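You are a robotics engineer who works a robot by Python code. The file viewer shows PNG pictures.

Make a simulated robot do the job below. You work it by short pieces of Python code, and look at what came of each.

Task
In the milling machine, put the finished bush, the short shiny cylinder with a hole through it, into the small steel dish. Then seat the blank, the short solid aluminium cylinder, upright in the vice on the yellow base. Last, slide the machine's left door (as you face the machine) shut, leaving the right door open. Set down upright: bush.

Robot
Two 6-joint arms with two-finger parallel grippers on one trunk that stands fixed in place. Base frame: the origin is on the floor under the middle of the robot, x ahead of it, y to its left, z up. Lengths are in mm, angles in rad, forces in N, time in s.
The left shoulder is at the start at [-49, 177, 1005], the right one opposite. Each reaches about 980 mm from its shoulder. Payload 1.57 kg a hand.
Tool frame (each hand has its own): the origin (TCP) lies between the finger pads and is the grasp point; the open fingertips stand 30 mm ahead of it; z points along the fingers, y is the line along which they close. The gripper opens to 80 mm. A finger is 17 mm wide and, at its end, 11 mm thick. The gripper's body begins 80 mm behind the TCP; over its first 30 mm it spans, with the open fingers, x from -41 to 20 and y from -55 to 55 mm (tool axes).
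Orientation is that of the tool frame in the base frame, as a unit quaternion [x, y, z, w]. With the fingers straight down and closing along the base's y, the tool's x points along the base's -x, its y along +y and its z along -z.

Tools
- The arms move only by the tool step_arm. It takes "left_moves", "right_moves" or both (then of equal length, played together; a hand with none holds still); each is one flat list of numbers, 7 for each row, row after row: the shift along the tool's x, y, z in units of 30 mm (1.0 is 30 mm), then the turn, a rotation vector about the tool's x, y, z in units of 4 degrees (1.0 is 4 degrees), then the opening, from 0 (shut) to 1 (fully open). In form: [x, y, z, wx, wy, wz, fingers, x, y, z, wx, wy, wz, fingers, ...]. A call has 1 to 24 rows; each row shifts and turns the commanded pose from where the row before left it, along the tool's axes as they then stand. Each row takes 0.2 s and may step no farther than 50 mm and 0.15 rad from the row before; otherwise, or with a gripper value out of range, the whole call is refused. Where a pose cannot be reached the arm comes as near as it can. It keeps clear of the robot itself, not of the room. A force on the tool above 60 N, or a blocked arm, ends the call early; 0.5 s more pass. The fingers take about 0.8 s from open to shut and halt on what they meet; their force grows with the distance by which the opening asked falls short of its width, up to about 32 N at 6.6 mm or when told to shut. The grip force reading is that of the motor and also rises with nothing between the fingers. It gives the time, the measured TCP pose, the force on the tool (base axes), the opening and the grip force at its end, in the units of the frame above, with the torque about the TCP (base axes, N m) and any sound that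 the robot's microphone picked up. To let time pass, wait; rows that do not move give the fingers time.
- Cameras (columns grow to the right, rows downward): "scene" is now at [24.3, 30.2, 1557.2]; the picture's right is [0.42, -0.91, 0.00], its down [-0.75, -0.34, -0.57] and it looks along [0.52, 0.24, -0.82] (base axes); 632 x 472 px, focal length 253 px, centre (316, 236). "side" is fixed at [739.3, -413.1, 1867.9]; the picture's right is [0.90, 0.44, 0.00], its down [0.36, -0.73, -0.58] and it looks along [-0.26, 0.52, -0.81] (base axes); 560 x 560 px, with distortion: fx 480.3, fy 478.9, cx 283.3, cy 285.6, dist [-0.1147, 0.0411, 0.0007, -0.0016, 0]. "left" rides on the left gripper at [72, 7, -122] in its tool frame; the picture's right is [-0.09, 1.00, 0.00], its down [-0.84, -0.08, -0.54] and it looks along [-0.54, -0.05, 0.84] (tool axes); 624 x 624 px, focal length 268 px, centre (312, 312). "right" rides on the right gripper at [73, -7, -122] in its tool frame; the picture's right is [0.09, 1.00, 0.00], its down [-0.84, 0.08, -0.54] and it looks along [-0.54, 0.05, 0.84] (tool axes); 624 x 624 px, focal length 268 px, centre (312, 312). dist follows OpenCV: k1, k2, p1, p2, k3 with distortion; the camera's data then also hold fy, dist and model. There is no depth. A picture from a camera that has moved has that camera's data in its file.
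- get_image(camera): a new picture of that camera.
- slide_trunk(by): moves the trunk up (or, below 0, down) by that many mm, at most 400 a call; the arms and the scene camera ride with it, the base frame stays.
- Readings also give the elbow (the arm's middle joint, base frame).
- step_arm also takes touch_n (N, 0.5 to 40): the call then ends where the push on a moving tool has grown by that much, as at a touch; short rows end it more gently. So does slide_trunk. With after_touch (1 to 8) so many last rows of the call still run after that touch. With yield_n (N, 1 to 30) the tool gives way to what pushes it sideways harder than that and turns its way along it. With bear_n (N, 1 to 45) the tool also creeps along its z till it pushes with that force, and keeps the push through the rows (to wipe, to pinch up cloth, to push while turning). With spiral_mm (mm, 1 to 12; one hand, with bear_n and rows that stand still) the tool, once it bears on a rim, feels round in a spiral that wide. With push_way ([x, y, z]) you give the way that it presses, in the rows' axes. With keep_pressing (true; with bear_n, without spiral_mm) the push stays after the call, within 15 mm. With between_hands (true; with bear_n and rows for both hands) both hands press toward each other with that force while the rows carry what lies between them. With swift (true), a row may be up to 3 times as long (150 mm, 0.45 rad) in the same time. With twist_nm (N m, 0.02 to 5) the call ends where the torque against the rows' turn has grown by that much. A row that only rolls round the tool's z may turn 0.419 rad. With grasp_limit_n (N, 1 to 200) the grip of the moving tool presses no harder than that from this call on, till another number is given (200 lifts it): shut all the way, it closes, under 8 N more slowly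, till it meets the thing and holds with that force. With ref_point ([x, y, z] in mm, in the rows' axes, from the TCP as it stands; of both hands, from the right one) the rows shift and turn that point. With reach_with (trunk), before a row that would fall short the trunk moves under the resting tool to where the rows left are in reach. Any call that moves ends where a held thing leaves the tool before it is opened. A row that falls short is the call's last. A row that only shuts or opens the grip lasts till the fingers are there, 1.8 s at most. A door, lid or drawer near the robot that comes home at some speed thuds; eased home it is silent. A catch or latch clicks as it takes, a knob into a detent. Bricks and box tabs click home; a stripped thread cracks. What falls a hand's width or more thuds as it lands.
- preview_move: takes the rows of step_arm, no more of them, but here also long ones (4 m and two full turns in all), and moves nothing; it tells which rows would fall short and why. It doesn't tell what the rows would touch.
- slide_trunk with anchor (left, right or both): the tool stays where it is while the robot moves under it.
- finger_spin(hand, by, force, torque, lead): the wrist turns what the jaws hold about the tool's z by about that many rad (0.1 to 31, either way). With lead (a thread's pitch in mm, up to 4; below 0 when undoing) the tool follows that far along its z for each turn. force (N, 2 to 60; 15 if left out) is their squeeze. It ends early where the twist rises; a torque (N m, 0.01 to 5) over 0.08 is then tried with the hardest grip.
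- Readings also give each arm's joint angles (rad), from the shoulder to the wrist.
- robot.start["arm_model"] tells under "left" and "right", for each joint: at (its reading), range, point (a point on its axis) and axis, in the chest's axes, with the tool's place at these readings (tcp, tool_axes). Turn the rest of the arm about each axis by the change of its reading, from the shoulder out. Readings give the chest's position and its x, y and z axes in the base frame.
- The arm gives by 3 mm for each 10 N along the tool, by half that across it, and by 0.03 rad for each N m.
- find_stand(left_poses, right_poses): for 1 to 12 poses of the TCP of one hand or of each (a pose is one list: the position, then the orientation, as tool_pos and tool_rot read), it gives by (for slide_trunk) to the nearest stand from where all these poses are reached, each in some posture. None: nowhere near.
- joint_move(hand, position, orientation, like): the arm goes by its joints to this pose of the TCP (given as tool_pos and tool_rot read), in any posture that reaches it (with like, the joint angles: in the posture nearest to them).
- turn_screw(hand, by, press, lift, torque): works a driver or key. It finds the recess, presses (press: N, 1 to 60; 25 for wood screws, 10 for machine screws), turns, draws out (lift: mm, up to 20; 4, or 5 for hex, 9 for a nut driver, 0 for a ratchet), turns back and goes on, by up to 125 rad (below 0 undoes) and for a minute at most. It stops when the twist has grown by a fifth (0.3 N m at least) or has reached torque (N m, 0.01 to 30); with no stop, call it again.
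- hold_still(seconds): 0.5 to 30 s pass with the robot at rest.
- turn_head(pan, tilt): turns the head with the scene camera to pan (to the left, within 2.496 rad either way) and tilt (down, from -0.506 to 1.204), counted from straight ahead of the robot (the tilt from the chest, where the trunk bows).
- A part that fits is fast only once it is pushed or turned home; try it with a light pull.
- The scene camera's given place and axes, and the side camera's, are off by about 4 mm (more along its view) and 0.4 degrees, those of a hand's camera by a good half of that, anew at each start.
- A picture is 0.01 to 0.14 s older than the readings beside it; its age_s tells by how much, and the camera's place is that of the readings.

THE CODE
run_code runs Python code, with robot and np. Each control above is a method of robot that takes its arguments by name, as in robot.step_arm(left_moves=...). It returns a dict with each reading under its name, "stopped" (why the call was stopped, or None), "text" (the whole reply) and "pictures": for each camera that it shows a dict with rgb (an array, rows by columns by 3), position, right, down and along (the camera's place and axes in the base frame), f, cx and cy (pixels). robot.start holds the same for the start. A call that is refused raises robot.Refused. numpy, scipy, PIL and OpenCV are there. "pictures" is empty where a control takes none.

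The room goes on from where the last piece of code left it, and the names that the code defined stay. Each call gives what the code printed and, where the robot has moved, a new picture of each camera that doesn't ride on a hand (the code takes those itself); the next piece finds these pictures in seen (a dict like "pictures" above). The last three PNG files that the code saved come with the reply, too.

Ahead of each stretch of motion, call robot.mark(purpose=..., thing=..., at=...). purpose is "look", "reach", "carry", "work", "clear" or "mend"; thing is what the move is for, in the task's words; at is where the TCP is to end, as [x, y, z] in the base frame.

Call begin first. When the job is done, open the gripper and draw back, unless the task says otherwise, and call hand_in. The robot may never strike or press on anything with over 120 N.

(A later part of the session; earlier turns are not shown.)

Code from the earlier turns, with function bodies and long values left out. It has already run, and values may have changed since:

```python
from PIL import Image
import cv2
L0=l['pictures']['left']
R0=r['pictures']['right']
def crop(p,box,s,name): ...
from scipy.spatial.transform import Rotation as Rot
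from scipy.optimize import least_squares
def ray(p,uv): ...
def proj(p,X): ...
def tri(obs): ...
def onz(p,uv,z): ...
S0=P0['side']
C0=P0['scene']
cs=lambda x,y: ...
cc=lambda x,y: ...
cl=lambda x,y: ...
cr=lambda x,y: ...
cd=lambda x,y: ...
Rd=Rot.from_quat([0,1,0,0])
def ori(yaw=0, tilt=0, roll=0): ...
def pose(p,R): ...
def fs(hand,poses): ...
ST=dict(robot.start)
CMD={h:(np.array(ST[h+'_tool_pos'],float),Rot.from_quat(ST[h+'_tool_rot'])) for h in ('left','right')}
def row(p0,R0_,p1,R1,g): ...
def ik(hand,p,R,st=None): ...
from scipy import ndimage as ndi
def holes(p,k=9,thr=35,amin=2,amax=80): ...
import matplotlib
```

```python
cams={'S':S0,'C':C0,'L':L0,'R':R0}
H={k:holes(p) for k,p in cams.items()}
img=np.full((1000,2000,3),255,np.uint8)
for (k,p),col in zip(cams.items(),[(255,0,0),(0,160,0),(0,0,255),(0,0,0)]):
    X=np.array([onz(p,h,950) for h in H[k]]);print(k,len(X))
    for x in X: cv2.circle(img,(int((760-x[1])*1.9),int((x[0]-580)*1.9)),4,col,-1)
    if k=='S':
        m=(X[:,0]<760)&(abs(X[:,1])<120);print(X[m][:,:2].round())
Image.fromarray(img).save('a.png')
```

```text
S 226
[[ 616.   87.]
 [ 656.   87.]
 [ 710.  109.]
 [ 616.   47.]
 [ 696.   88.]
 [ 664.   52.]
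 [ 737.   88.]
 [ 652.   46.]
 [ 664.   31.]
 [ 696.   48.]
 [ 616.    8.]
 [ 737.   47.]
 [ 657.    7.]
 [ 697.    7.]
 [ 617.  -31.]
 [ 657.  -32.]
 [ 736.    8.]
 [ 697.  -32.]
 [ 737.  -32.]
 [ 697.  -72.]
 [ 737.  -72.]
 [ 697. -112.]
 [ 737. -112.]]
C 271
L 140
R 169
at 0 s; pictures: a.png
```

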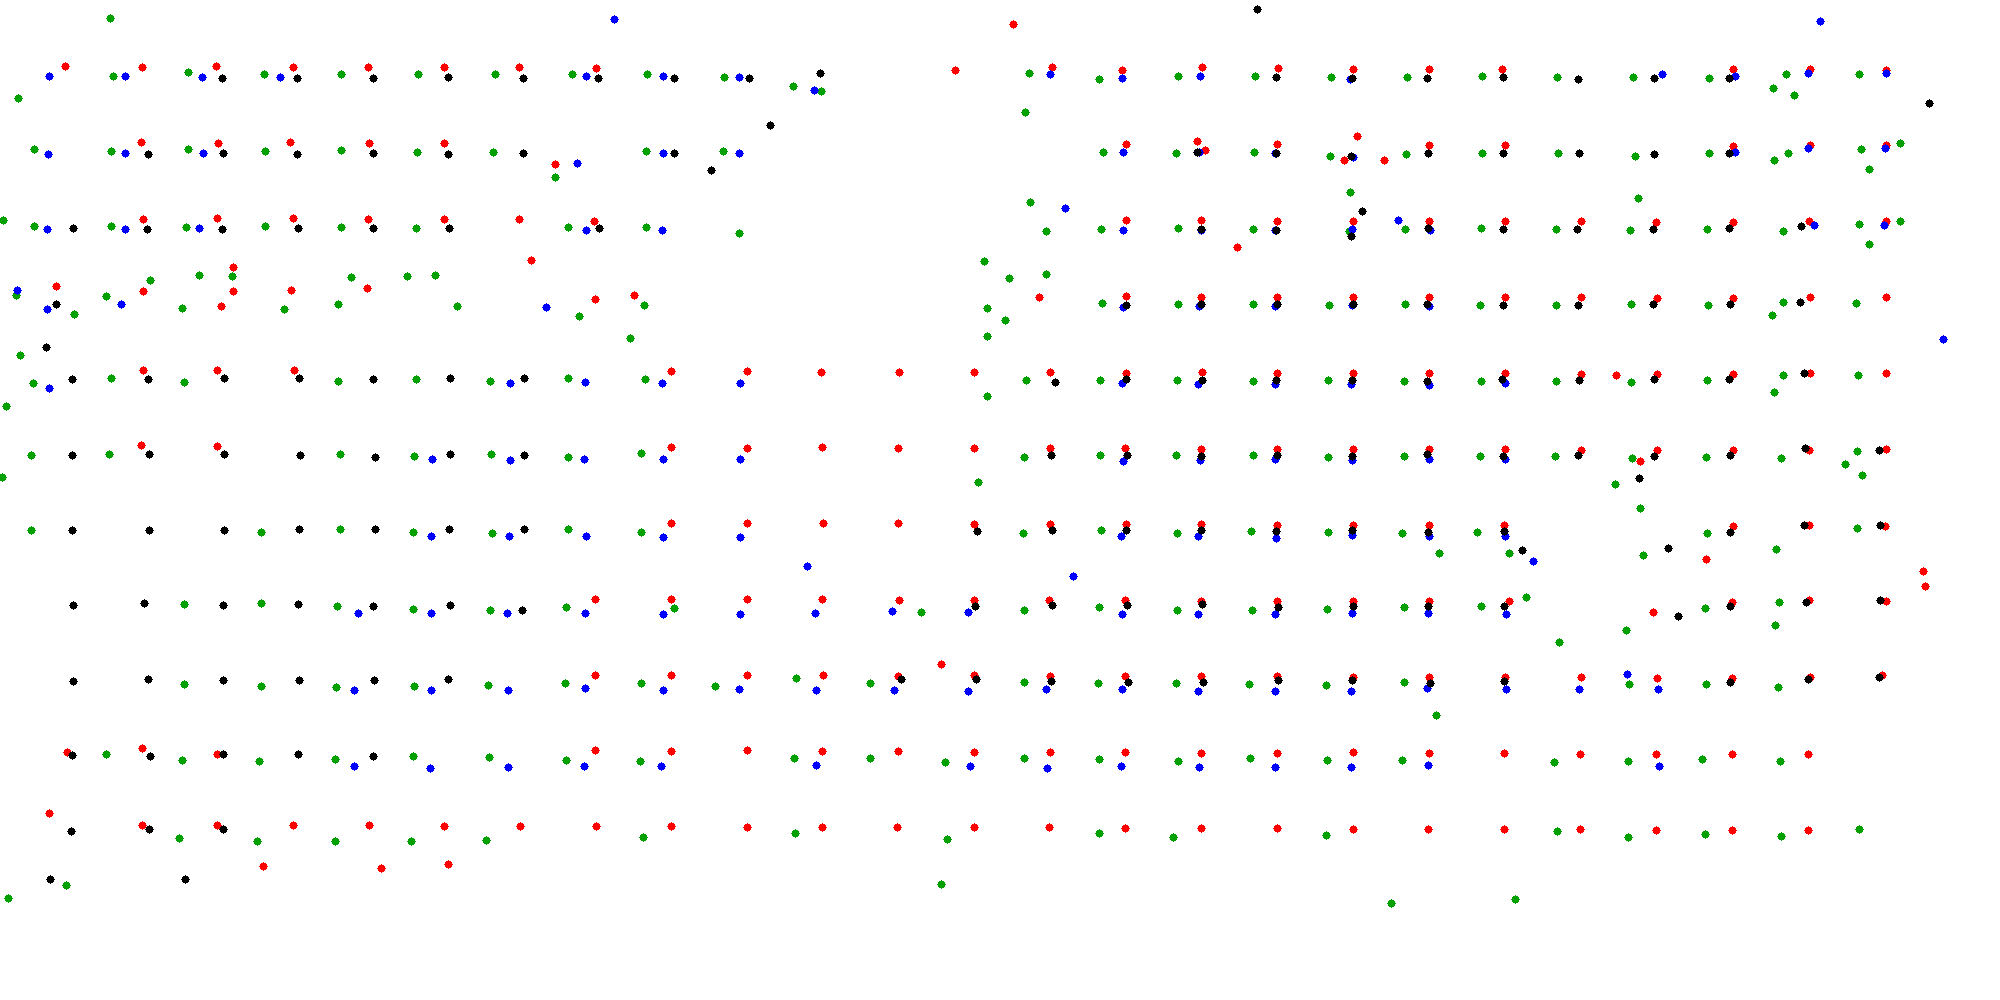

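```python
def adj(p,v):
    q=dict(p);R=Rot.from_rotvec(v[3:6]);q['position']=p['position']+v[:3]
    for k in('right','down','along'): q[k]=R.apply(p[k])
    return q
def match(p,h,g0,tol):
    X=np.array([onz(p,x,g0[2]) for x in h])[:,:2]
    ij=np.round((X-g0[:2])/40);e=X-g0[:2]-40*ij
    m=(np.linalg.norm(e,axis=1)<tol)&(ij[:,0]>=0)&(ij[:,0]<=10)&(ij[:,1]>=-4)&(ij[:,1]<=17)
    return h[m],ij[m]
def gp(g,ij): 
    return Rot.from_euler('z',g[3]).apply(np.c_[ij*40,np.zeros(len(ij))])+g[:3]
init={'S':[616,7.5,950],'C':[620,21,950],'L':[621,10,950],'R':[620,7,950]}
M={k:match(cams[k],H[k],np.array(init[k],float),7) for k in cams}
sig={'S':(3,.3),'C':(3,.3),'L':(2,.25),'R':(2,.25)}
def res(x):
    o=[]
    for i,k in enumerate(cams):
        v=x[4+6*i:10+6*i];h,ij=M[k]
        e=(proj(adj(cams[k],v),gp(x[:4],ij))-h).ravel()/.3
        o+=[np.sign(e)*np.sqrt(2*np.log1p(e*e/2)),v[:3]/sig[k][0],v[3:]/np.radians(sig[k][1])]
    return np.concatenate(o)
x0=np.r_[619,8,950,0,np.zeros(24)]
for i,k in enumerate(cams): x0[4+6*i:6+6*i]=np.array([619,8])-init[k][:2]
s=least_squares(res,x0,x_scale=np.r_[1,1,1,.002,np.tile([1,1,1,.002,.002,.002],4)])
G=s.x[:4];print(G)
A={}
for i,k in enumerate(cams):
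    v=s.x[4+6*i:10+6*i];A[k]=adj(cams[k],v);h,ij=M[k]
    print(k,len(h),v[:3].round(1),np.degrees(v[3:]).round(2),np.median(abs(proj(A[k],gp(G,ij))-h)))
S1,C1,L1,R1=[A[k] for k in 'SCLR']
print('bush top',tri([(S1,cs(195,739)),(C1,cc(736,427)),(L1,cl(239,340)),(R1,cr(420,200))]))
print('blank top',tri([(S1,cs(440,194)),(C1,cc(278,286)),(L1,cl(1090,285)),(R1,cr(1181,259))]))
print('vice',tri([(S1,cs(390,324)),(C1,cc(484,248)),(L1,cl(705,461))]))
print('dish',tri([(S1,cs(497,1145)),(C1,cc(929,330)),(R1,cr(178,429))]))
crop(S0,(385,425,465,505),12,'a.png');crop(S0,(350,215,440,305),12,'b.png');crop(R0,(245,310,350,410),10,'c.png')
```

```text
[6.20547670e+02 1.08363866e+01 9.50566375e+02 2.44393820e-03]
S 178 [ 1.1  0.6 -1.2] [ 0.19 -0.17  0.  ] 0.04332487576868971
C 178 [-1.5 -3.1  2.6] [-0.26  0.04 -0.26] 0.08478910325196409
L 117 [ 2.9  1.1 -3.9] [-0.06  0.01  0.07] 0.08643819912686013
R 137 [-2.8  0.   3.3] [ 0.11 -0.05  0.2 ] 0.078352198429684
bush top (array([669.4,  41.1, 977.4]), [[-0.3, 0.2], [0.2, -0.1], [0.3, 0.1], [0.2, -0.1]])
blank top (array([669.1, 461.7, 979.8]), [[0.0, -0.1], [0.3, 0.0], [0.2, -0.2], [0.0, -0.0]])
vice (array([ 680. ,  271.3, 1067.3]), [[-0.0, -0.1], [0.1, 0.3], [0.1, 0.3]])
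dish (array([875.7, -84.4, 962.9]), [[-0.1, -0.0], [-0.0, 0.2], [0.0, 0.4]])
at 0 s; pictures: a.png, b.png, c.png
```

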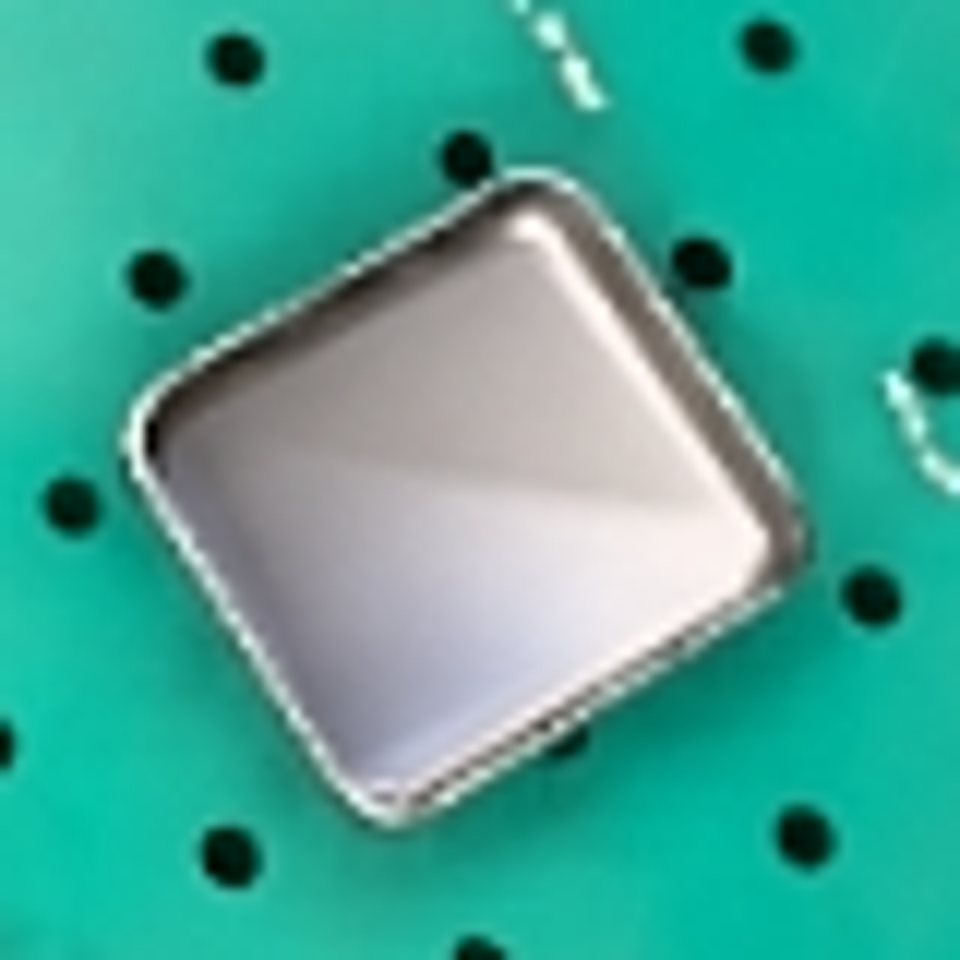

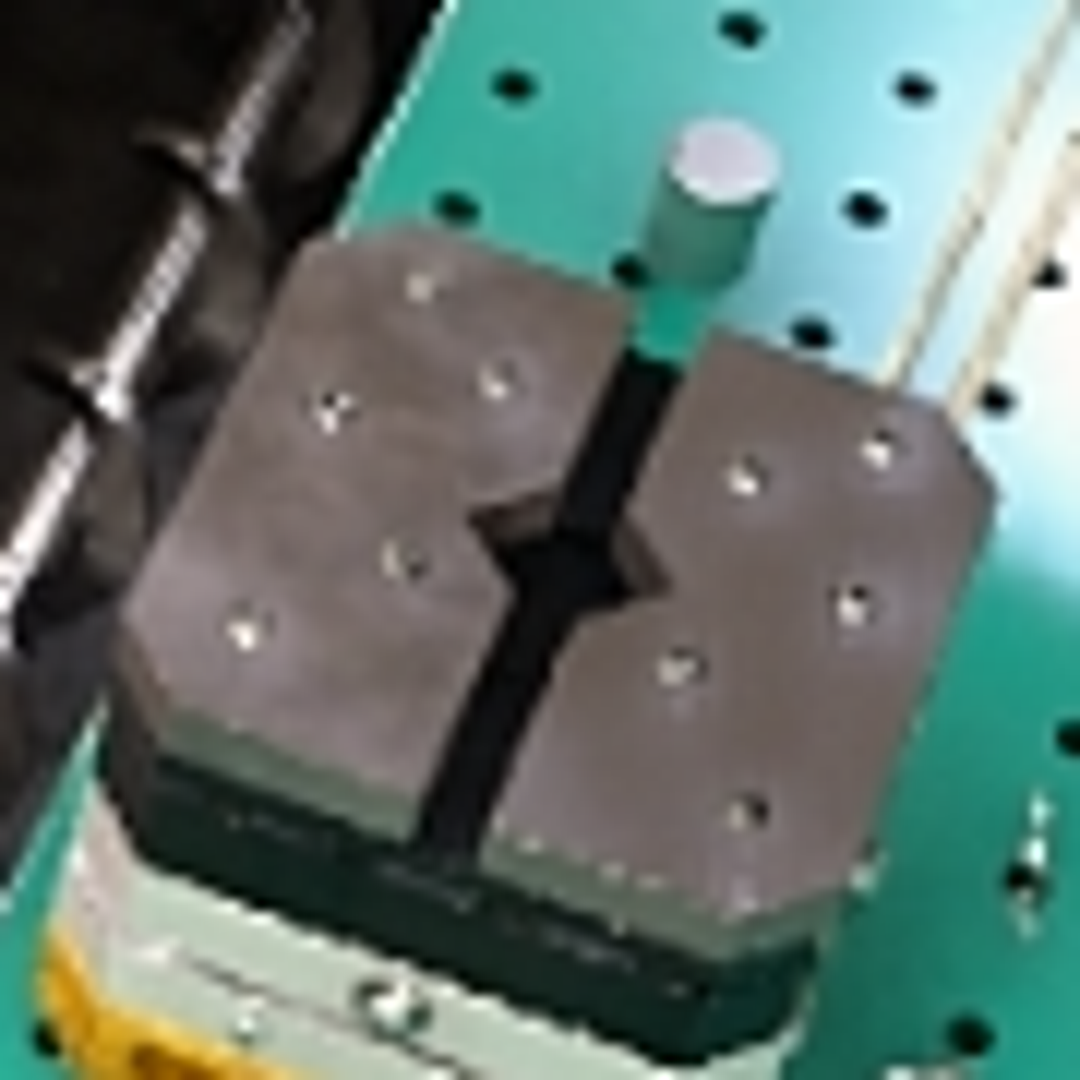

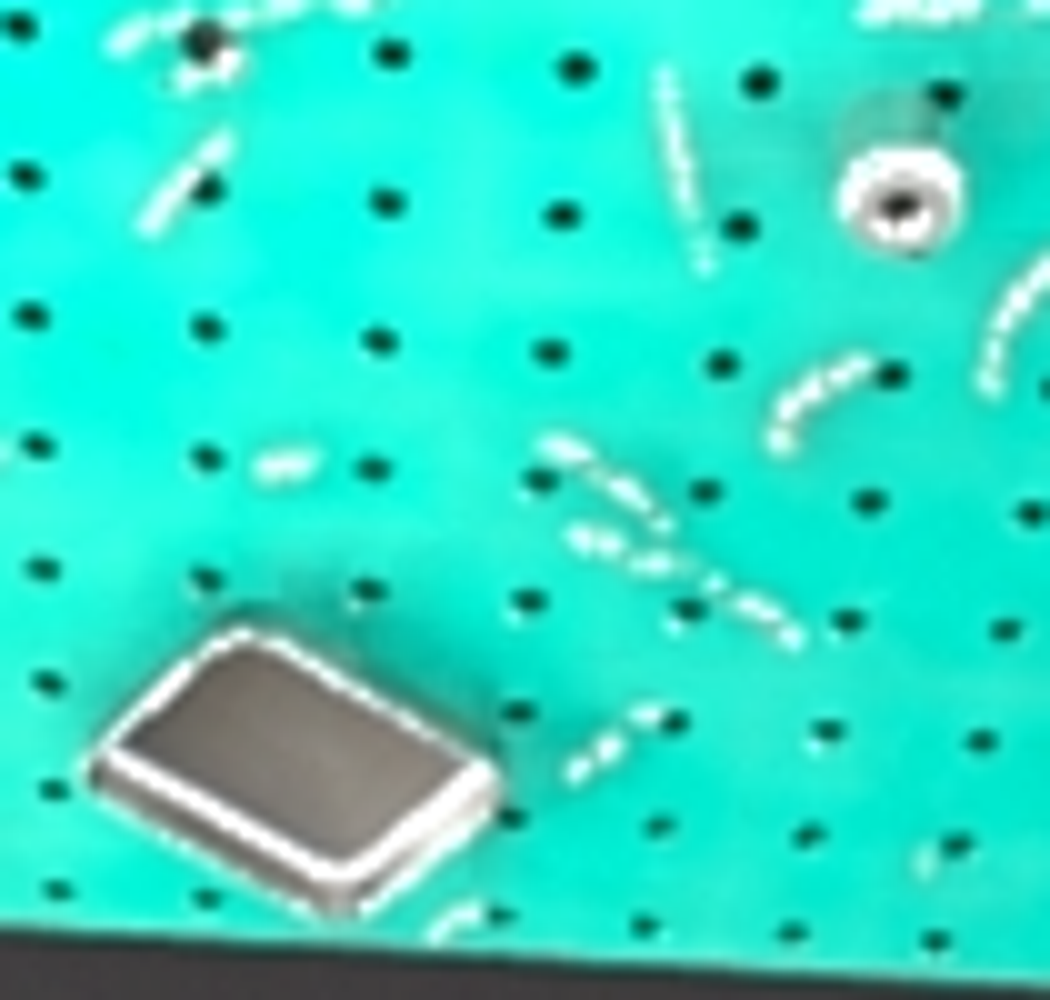

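```python
f1=lambda x,y:(385+x/12,425+y/12);f2=lambda x,y:(350+x/12,215+y/12);f3=lambda x,y:(245+x/10,310+y/10)
for a,b in (((130,440),(243,630)),((540,172),(500,785)),((812,555),(345,918)),((392,822),(85,772))): print('dish corner',tri([(S1,f1(*a)),(R1,f3(*b))]))
for a,b,c in (((420,285),(815,381),(405,259)),((330,410),(724,376),(448,283)),((245,630),(595,392),(514,297)),((497,382),(772,418),(437,255)),((745,480),(779,494),(458,221)),((878,450),(820,521),(448,203)),((852,603),(738,536),(494,213)),((678,668),(672,504),(514,238))):
    print('screw',tri([(S1,f2(*a)),(L1,cl(*b)),(C1,cc(*c))]))
for a in ((468,517),(672,592),(558,487),(628,510),(512,598),(580,622),(632,297),(712,325),(422,800),(500,822)): print(a,onz(S1,f2(*a),1067.5).round(1))
print('blank d',np.linalg.norm(onz(S1,f2(668,152),980)-onz(S1,f2(778,172),980)))
print('bush d',np.linalg.norm(onz(R1,f3(840,198),977.4)-onz(R1,f3(962,200),977.4)),np.linalg.norm(onz(S1,cs(171,739),977.4)-onz(S1,cs(219,739),977.4)))
for z in (1067.5,1060,1055,1050): print(z,(proj(S1,[700,206,z])-[350,215])*12)
crop(S0,(100,70,260,290),5,'a.png');crop(C0,(400,0,600,190),5,'b.png')
```

```text
dish corner (array([824.7, -98.6, 962.5]), [[0.2, -0.2], [-0.2, -0.1]])
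dish corner (array([869.7, -32.1, 967. ]), [[-0.1, 0.1], [0.1, 0.0]])
dish corner (array([927.5, -70.6, 964.1]), [[0.2, -0.2], [-0.2, -0.2]])
dish corner (array([ 879.8, -137.3,  962.6]), [[-0.2, 0.2], [0.2, 0.1]])
screw (array([ 635.4,  319.9, 1069.3]), [[0.4, -0.6], [-0.3, 0.8], [-0.1, 0.9]])
screw (array([ 630. ,  282.2, 1066.6]), [[-0.2, 0.5], [-0.3, 0.2], [-0.4, -0.2]])
screw (array([ 633.6,  227.8, 1067.5]), [[-0.1, 0.0], [0.0, 0.3], [-0.0, 0.2]])
screw (array([ 655.3,  301.8, 1068.3]), [[-0.2, 0.2], [0.0, 0.4], [-0.1, 0.1]])
screw (array([ 703.6,  303.1, 1067.4]), [[0.2, -0.5], [0.2, 0.2], [0.3, 0.4]])
screw (array([ 723.5,  320.9, 1067.2]), [[0.1, -0.3], [0.2, 0.2], [0.2, 0.3]])
screw (array([ 729.4,  282.9, 1066.9]), [[-0.1, 0.1], [0.1, -0.2], [0.1, -0.2]])
screw (array([ 705.4,  255. , 1066.6]), [[-0.2, 0.0], [0.3, -0.2], [0.3, -0.2]])
(468, 517) [ 660.9  270.2 1067.5]
(672, 592) [ 699.5  270.4 1067.5]
(558, 487) [ 673.4  284.3 1067.5]
(628, 510) [ 686.5  284.9 1067.5]
(512, 598) [ 674.   256.1 1067.5]
(580, 622) [ 686.7  256.4 1067.5]
(632, 297) [ 671.5  334.4 1067.5]
(712, 325) [ 687.   334.6 1067.5]
(422, 800) [ 674.3  206.4 1067.5]
(500, 822) [ 688.   208.  1067.5]
blank d 23.265960988442117
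bush d 25.843896262541914 24.713072228148246
1067.5 [561.59453621 855.92774229]
1060 [553.15025344 881.08200556]
1055 [547.57369632 897.68252473]
1050 [542.03899661 914.14963182]
at 0 s; pictures: a.png, b.png
```

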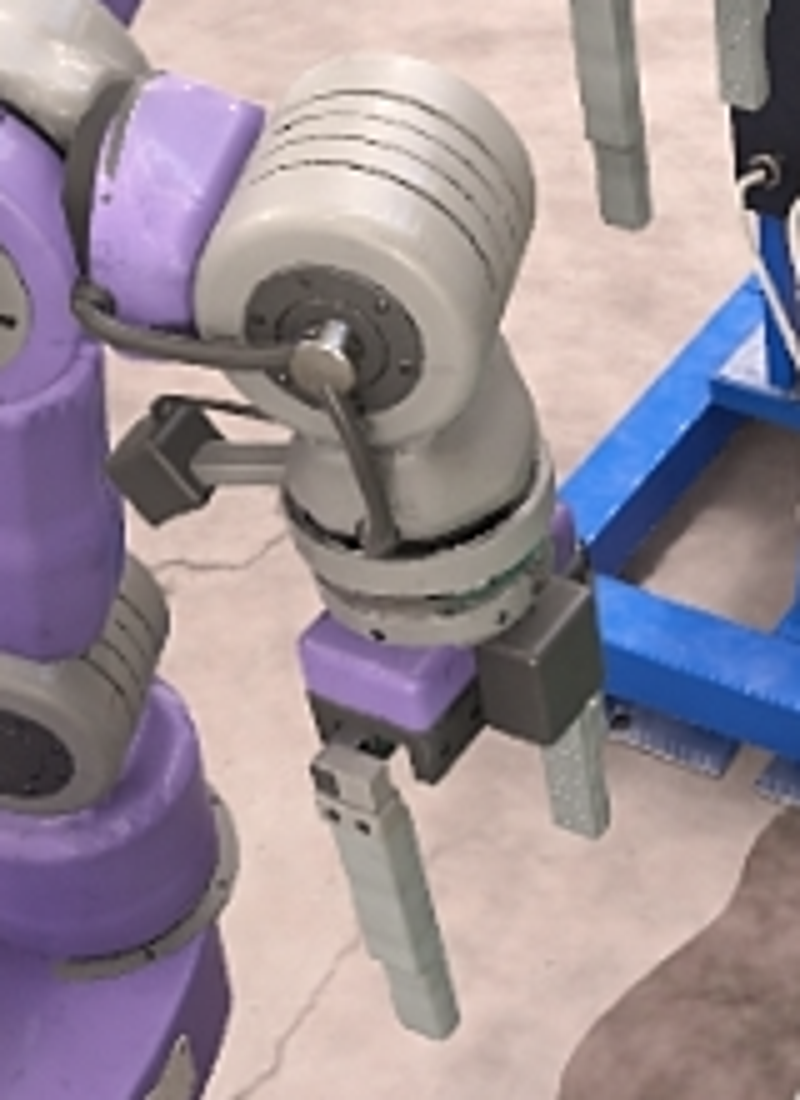

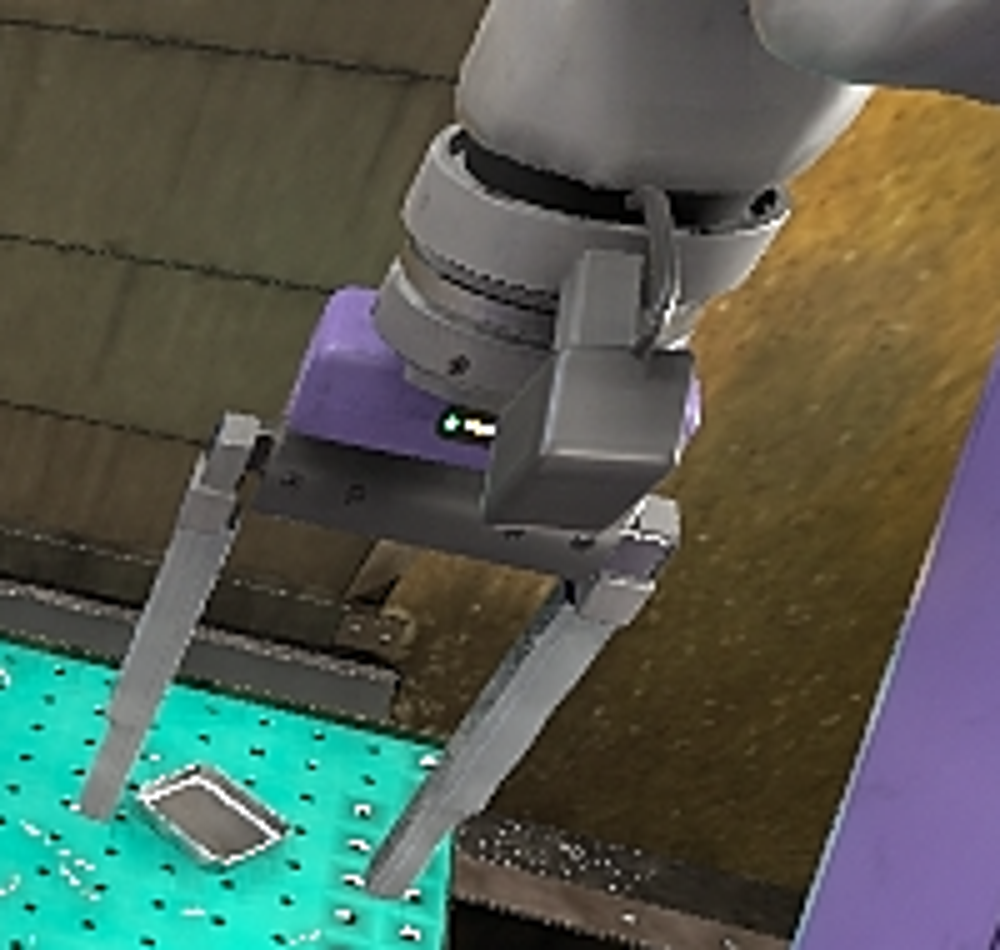

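```python
from scipy.spatial.transform import Slerp
from scipy.interpolate import PchipInterpolator
GR={'left':1.,'right':1.}
def plan(hand,wps,n=None,vmax=40,wmax=.11):
    p0,R0_=CMD[hand];P=[p0]+[np.array(w[0],float) for w in wps];Rs=[R0_]+[w[1] for w in wps];g=[GR[hand]]+[w[2] for w in wps]
    L=np.r_[0,np.cumsum([max(np.linalg.norm(P[i+1]-P[i])/vmax,(Rs[i].inv()*Rs[i+1]).magnitude()/wmax,1e-3) for i in range(len(wps))])]
    n=n or int(np.ceil(L[-1]+2))
    w=np.minimum(1,np.minimum(np.arange(n)+1,n-np.arange(n))/3.);s=np.minimum(np.cumsum(w)/w.sum(),1)*L[-1]
    pp=PchipInterpolator(L,np.array(P))(s);RR=Slerp(L,Rot.concatenate(Rs))(s);gg=np.interp(s,L,g)
    return [(pp[i],RR[i],float(gg[i])) for i in range(n)]
def rows(hand,pl):
    p,R=CMD[hand];o=[]
    for q,Q,g in pl: o+=row(p,R,q,Q,g);p,R=q,Q
    return [float(x) for x in o]
def show(r,hands):
    print('t',r['time'],'stopped',r['stopped'])
    for h in hands:
        R=Rot.from_quat(r[h+'_tool_rot'])
        print(h,r[h+'_tool_pos'],'err',(r[h+'_tool_pos']-CMD[h][0]).round(1),np.degrees((R*CMD[h][1].inv()).as_rotvec()).round(2),'F',r[h+'_contact_force'],'T',r[h+'_wrist_torque'],'gap',r[h+'_finger_gap'],r[h+'_finger_force'])
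    print({k:v for k,v in r.items() if k not in robot.start},r['chest position'])
def go(left=None,right=None,**kw):
    global ST
    pls={h:p for h,p in(('left',left),('right',right)) if p}
    r=robot.step_arm(**{h+'_moves':rows(h,p) for h,p in pls.items()},**kw);ST=r
    for h,p in pls.items(): CMD[h]=(p[-1][0],p[-1][1]);GR[h]=p[-1][2]
    show(r,pls)
    if r['stopped']:
        for h in pls: CMD[h]=(np.array(r[h+'_tool_pos']),Rot.from_quat(r[h+'_tool_rot']))
    return r
def pv(**pls): 
    t=robot.preview_move(**{h+'_moves':rows(h,p) for h,p in pls.items()})['text'];print(t);return t.startswith('every row')
Rb=ori(12,54);zb=Rb.apply([0,0,1])
gb=np.array([669.4,41.1,968.5])-20*zb
pl=plan('right',[(gb-55*zb,Rb,.6)]);print(len(pl),[ik('right',p,R)['d'] for p,R,g in pl])
if pv(right=pl):
    robot.mark(purpose='reach',thing='bush',at=gb.tolist())
    r=go(right=pl);print(r['pictures'].keys())
    R2=robot.get_image(camera='right')['pictures']['right'];crop(R2,(0,0,624,624),2,'a.png')
```

```text
12 [649, 633, 608, 582, 557, 531, 507, 485, 466, 451, 443, 440]
every row is in reach
t 2.9 stopped None
right [612.2, 28.8, 1012.1] err [ 2.2  0.3 -0.5] [-0.02 -0.21  0.22] F [0.0, 0.5, -0.4] T [-0.01, 0.01, 0.01] gap 47.6 0.0
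{"right joints allow a turn about the tool's z of": [2.618, -3.316]} [-78.6, 0.2, 1008.4]
dict_keys([])
at 3 s; pictures: scene, side, a.png
```

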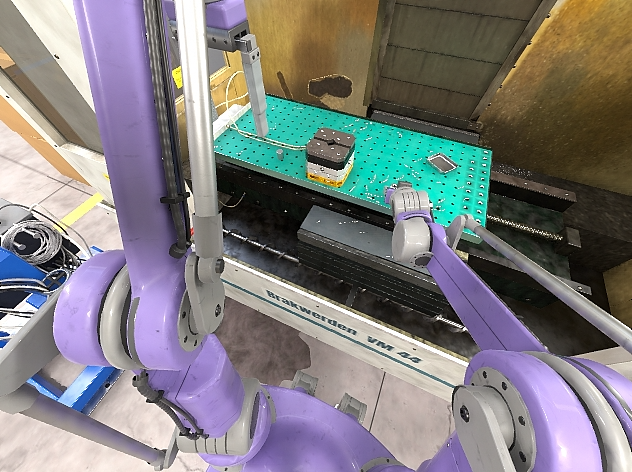

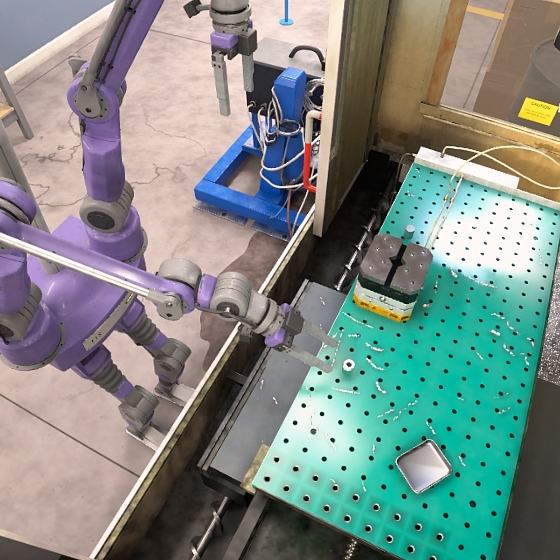

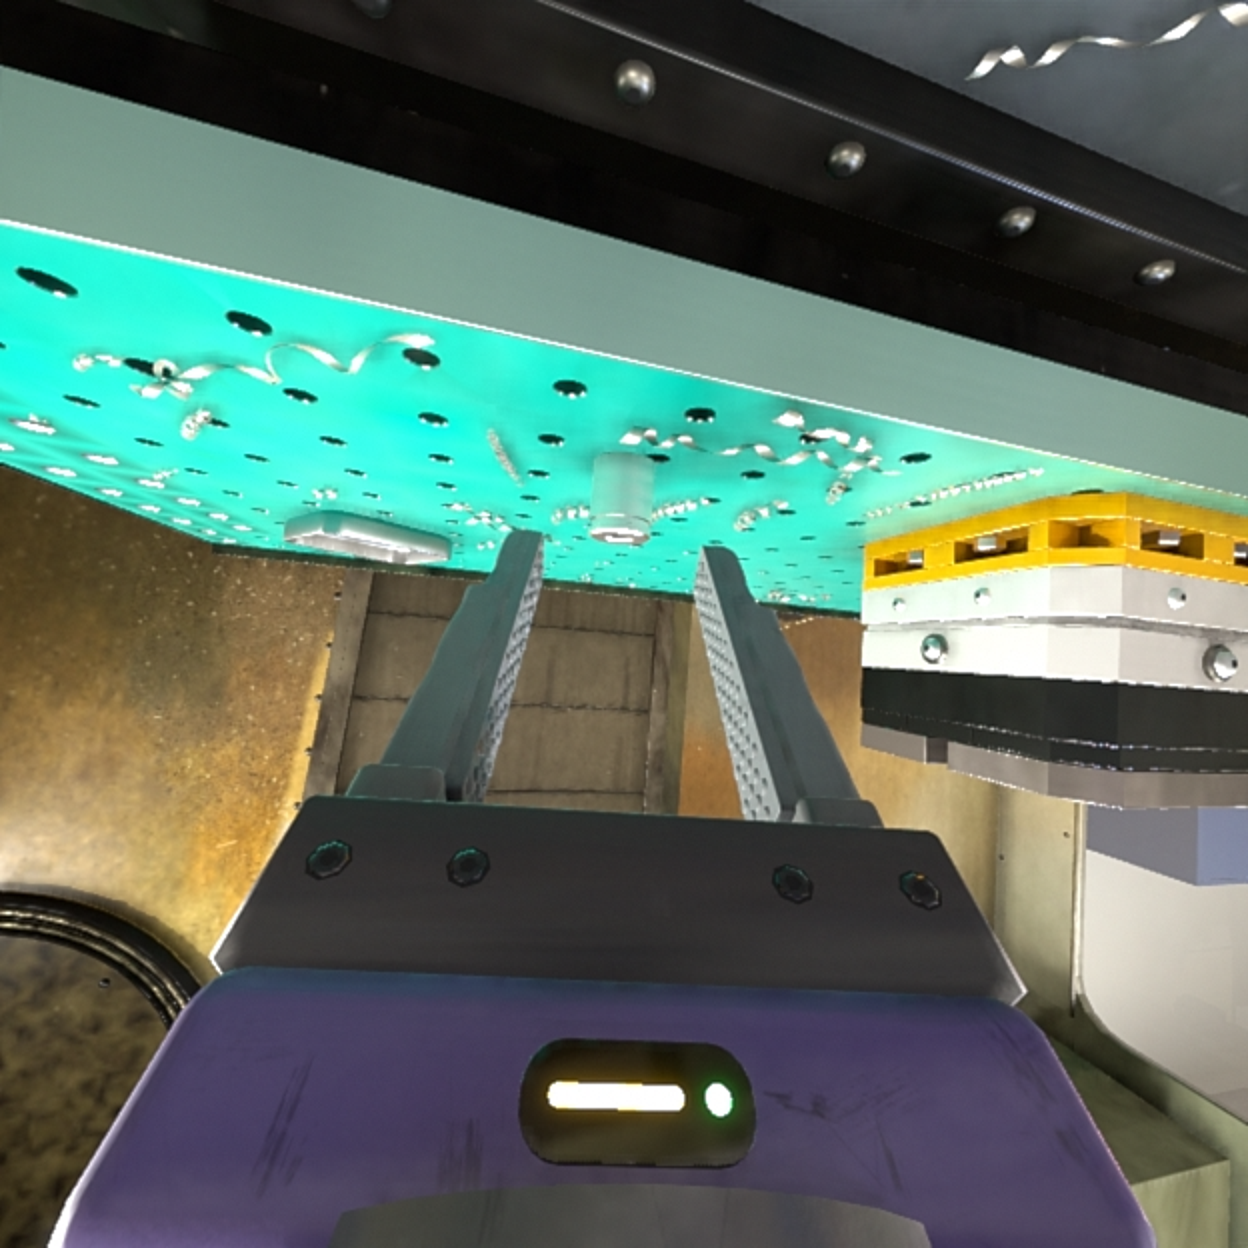

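```python
def tp(h,st=None):
    st=st or ST;return np.array(st[h+'_tool_pos'],float),Rot.from_quat(st[h+'_tool_rot'])
def overlay(p,box,s,name,polys=(),pts=()):
    im=np.array(Image.fromarray(p['rgb']).crop(box).resize(((box[2]-box[0])*s,(box[3]-box[1])*s),Image.BICUBIC))
    for P in polys:
        u=(proj(p,P)-box[:2])*s;cv2.polylines(im,[np.round(u).astype(np.int32)],True,(255,0,0),1,cv2.LINE_AA)
    for X in pts:
        u=(proj(p,X)-box[:2])*s;cv2.circle(im,tuple(int(round(a)) for a in u),2,(255,0,255),-1)
    Image.fromarray(im).save(name)
def fingers(h,st=None):
    st=st or ST;p,R=tp(h,st);g=st[h+'_finger_gap']/2;o=[]
    for s in(1,-1):
        o.append(p+R.apply([[8.5,s*g,30],[-8.5,s*g,30],[-8.5,s*g,-30],[8.5,s*g,-30]]))
        o.append(p+R.apply([[8.5,s*g,30],[-8.5,s*g,30],[-8.5,s*(g+11),30],[8.5,s*(g+11),30]]))
    return o
def circ(c,r): 
    a=np.linspace(0,2*np.pi,32,endpoint=False);return np.array(c)+np.c_[r*np.cos(a),r*np.sin(a),0*a]
def side(): return dict(S1,rgb=robot.get_image(camera='side')['pictures']['side']['rgb'])
grid=gp(G,np.array([(i,j) for i in range(4) for j in range(-4,5)]))
overlay(R2,(170,150,470,350),5,'a.png',fingers('right')+[circ([669.4,41.1,950.5],12),circ([669.4,41.1,977.4],12)],grid)
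overlay(side(),(270,300,370,390),10,'b.png',fingers('right')+[circ([669.4,41.1,950.5],12),circ([669.4,41.1,977.4],12)])
```

```text
at 3 s; pictures: a.png, b.png
```

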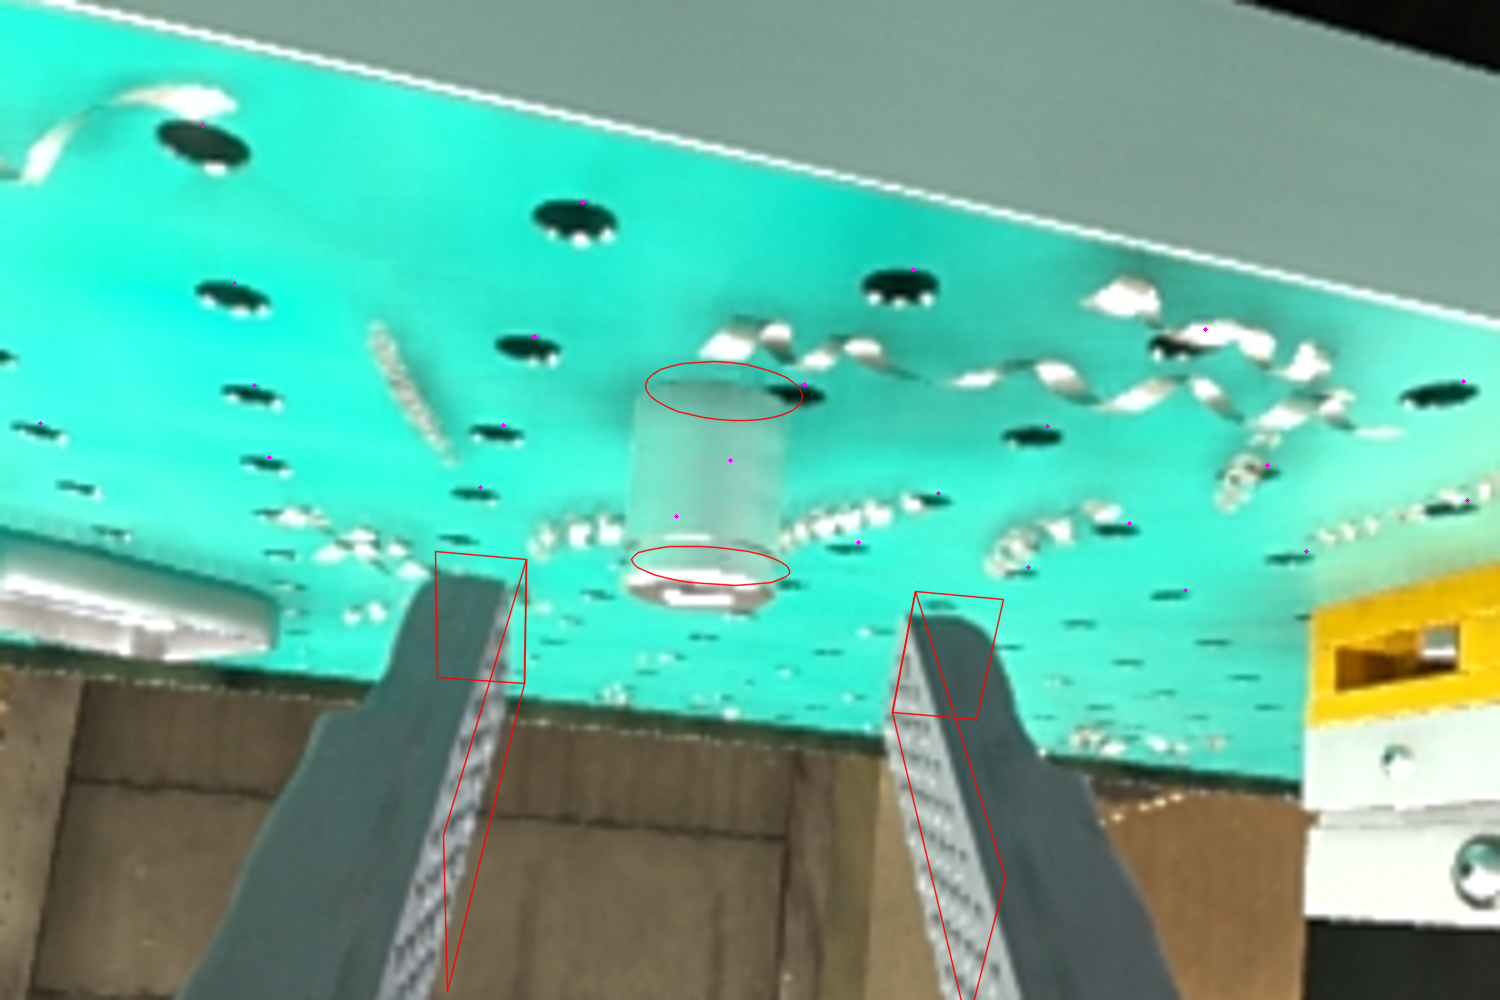

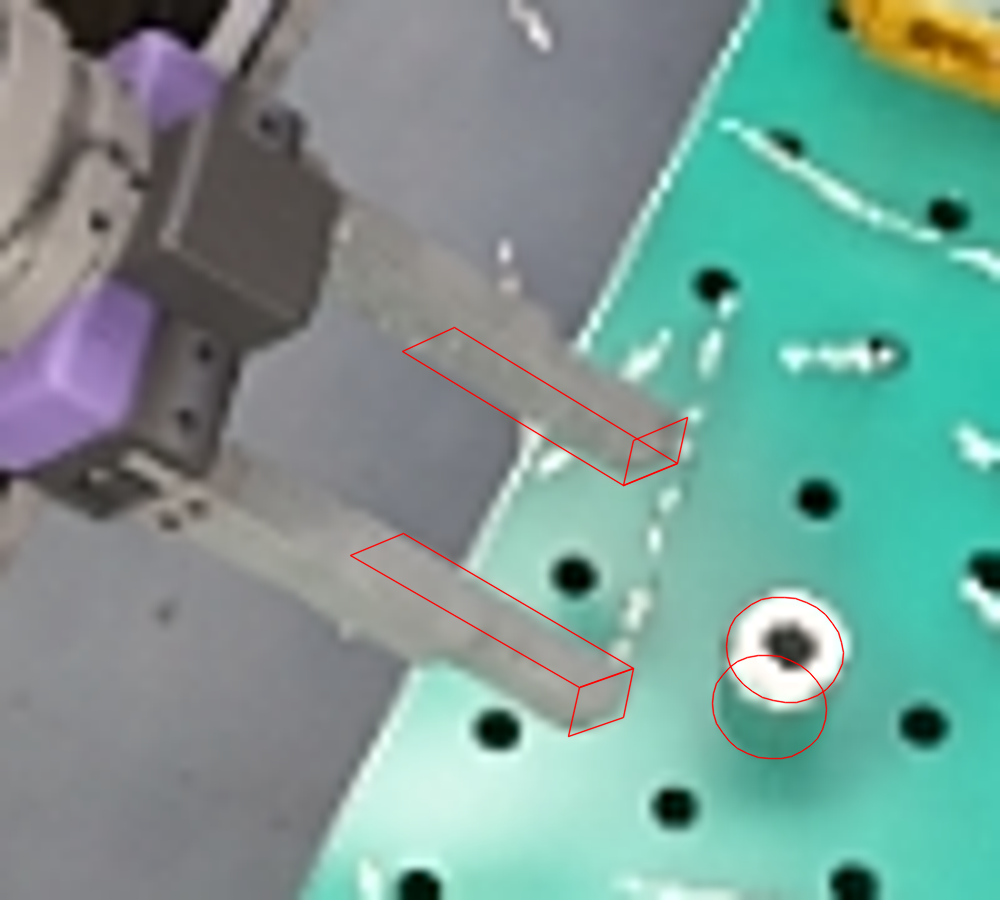

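```python
pl=plan('right',[(gb-[1,0,0],Rb,.6)],n=4);pl+=[(pl[-1][0],Rb,0.)]
r=go(right=pl);GST=r
R3=robot.get_image(camera='right')['pictures']['right']
overlay(R3,(170,150,470,350),5,'a.png')
overlay(side(),(290,320,390,410),10,'b.png',fingers('right')+[circ([669.4,41.1,977.4],12)])
```

```text
t 4.8 stopped None
right [654.0, 37.8, 979.8] err [ 1.4  0.1 -0.5] [ 0.07 -0.1   0.28] F [-1.0, 0.0, -0.1] T [-0.01, 0.0, 0.0] gap 22.7 32.1
{"right joints allow a turn about the tool's z of": [2.793, -3.142]} [-78.6, 0.3, 1008.4]
at 5 s; pictures: scene, side, a.png, b.png
```

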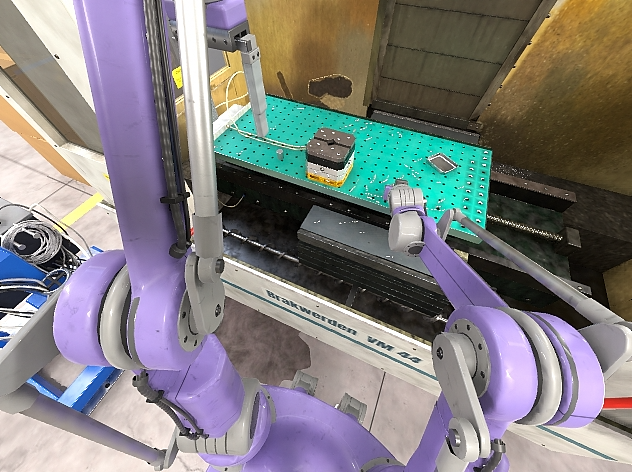

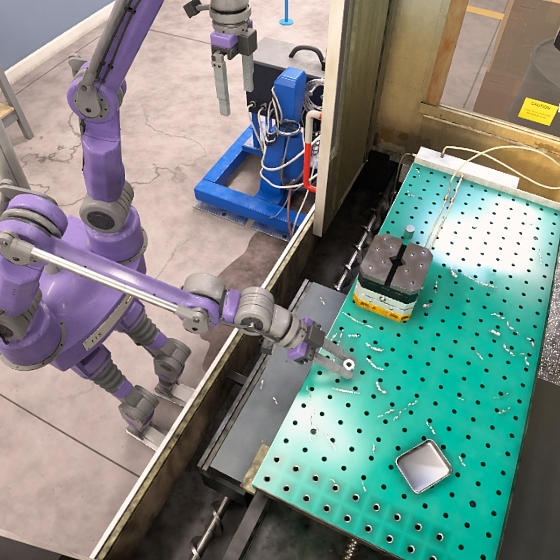

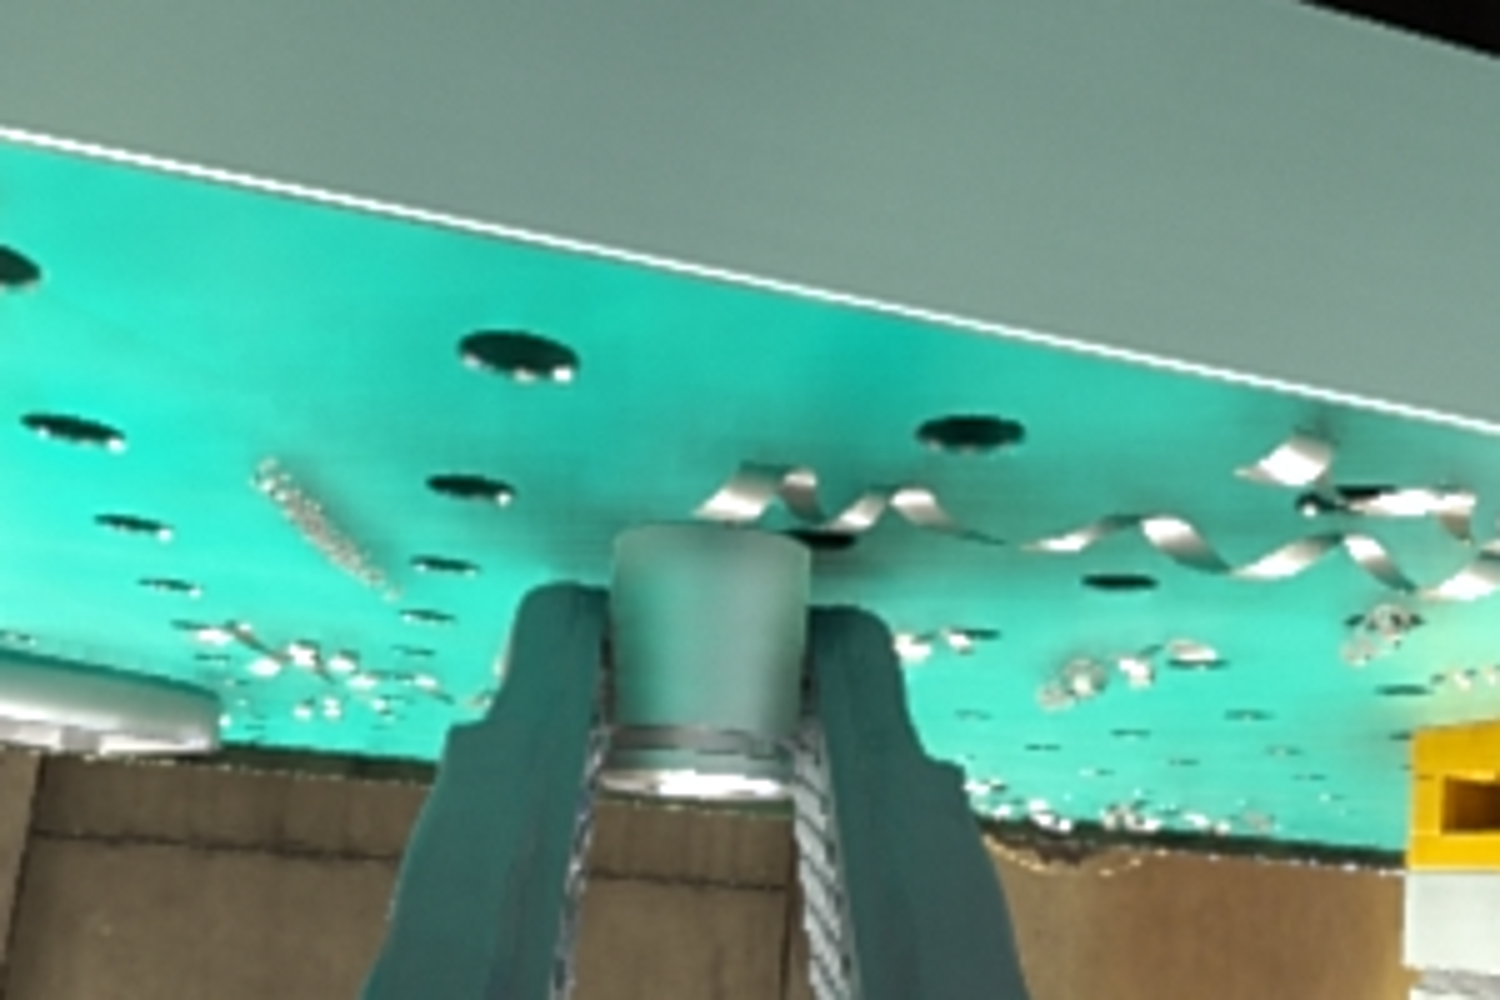

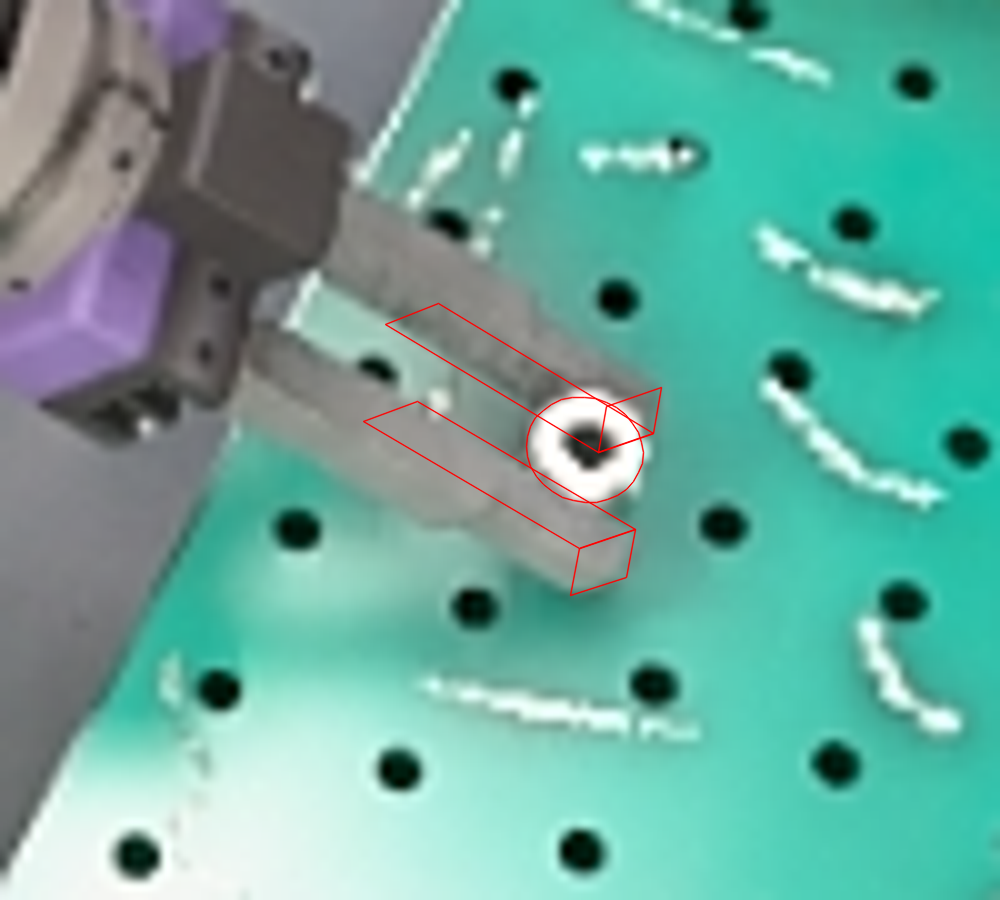

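```python
Rdish=ori(6,54);zd=Rdish.apply([0,0,1])
pd=np.array([872.5,-85,968.5])-20*zd
p0=CMD['right'][0]
pl=plan('right',[(p0+[4,-3,28],Rb,0),((p0+pd)/2+[0,0,52],ori(9,54),0),(pd+[-6,4,36],Rdish,0),(pd+[0,0,9],Rdish,0)],vmax=27)
print(len(pl),[ik('right',p,R)['d'] for p,R,g in pl]);print(np.array([p for p,_,_ in pl]).round())
if pv(right=pl):
    robot.mark(purpose='carry',thing='bush',at=(pd+[0,0,1]).tolist())
    r=go(right=pl)
    R4=robot.get_image(camera='right')['pictures']['right']
    overlay(R4,(170,150,470,350),5,'a.png')
    overlay(side(),(370,415,470,505),10,'b.png')
```

```text
13 [475, 482, 493, 511, 533, 555, 575, 596, 618, 636, 646, 646, 645]
[[ 653.   37.  991.]
 [ 656.   35. 1007.]
 [ 667.   28. 1017.]
 [ 688.   15. 1024.]
 [ 714.   -0. 1029.]
 [ 741.  -16. 1032.]
 [ 764.  -30. 1032.]
 [ 790.  -46. 1031.]
 [ 816.  -62. 1027.]
 [ 838.  -75. 1022.]
 [ 851.  -83. 1016.]
 [ 855.  -86. 1000.]
 [ 856.  -87.  989.]]
every row is in reach
t 8.1 stopped None
right [859.1, -87.3, 989.6] err [ 2.7 -0.6  0.3] [ 0.01 -0.05  0.05] F [-0.3, 0.2, -0.2] T [0.0, -0.05, 0.01] gap 22.7 32.3
{"right joints allow a turn about the tool's z of": [2.967, -2.967]} [-78.5, 0.3, 1008.4]
at 8 s; pictures: scene, side, a.png, b.png
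```

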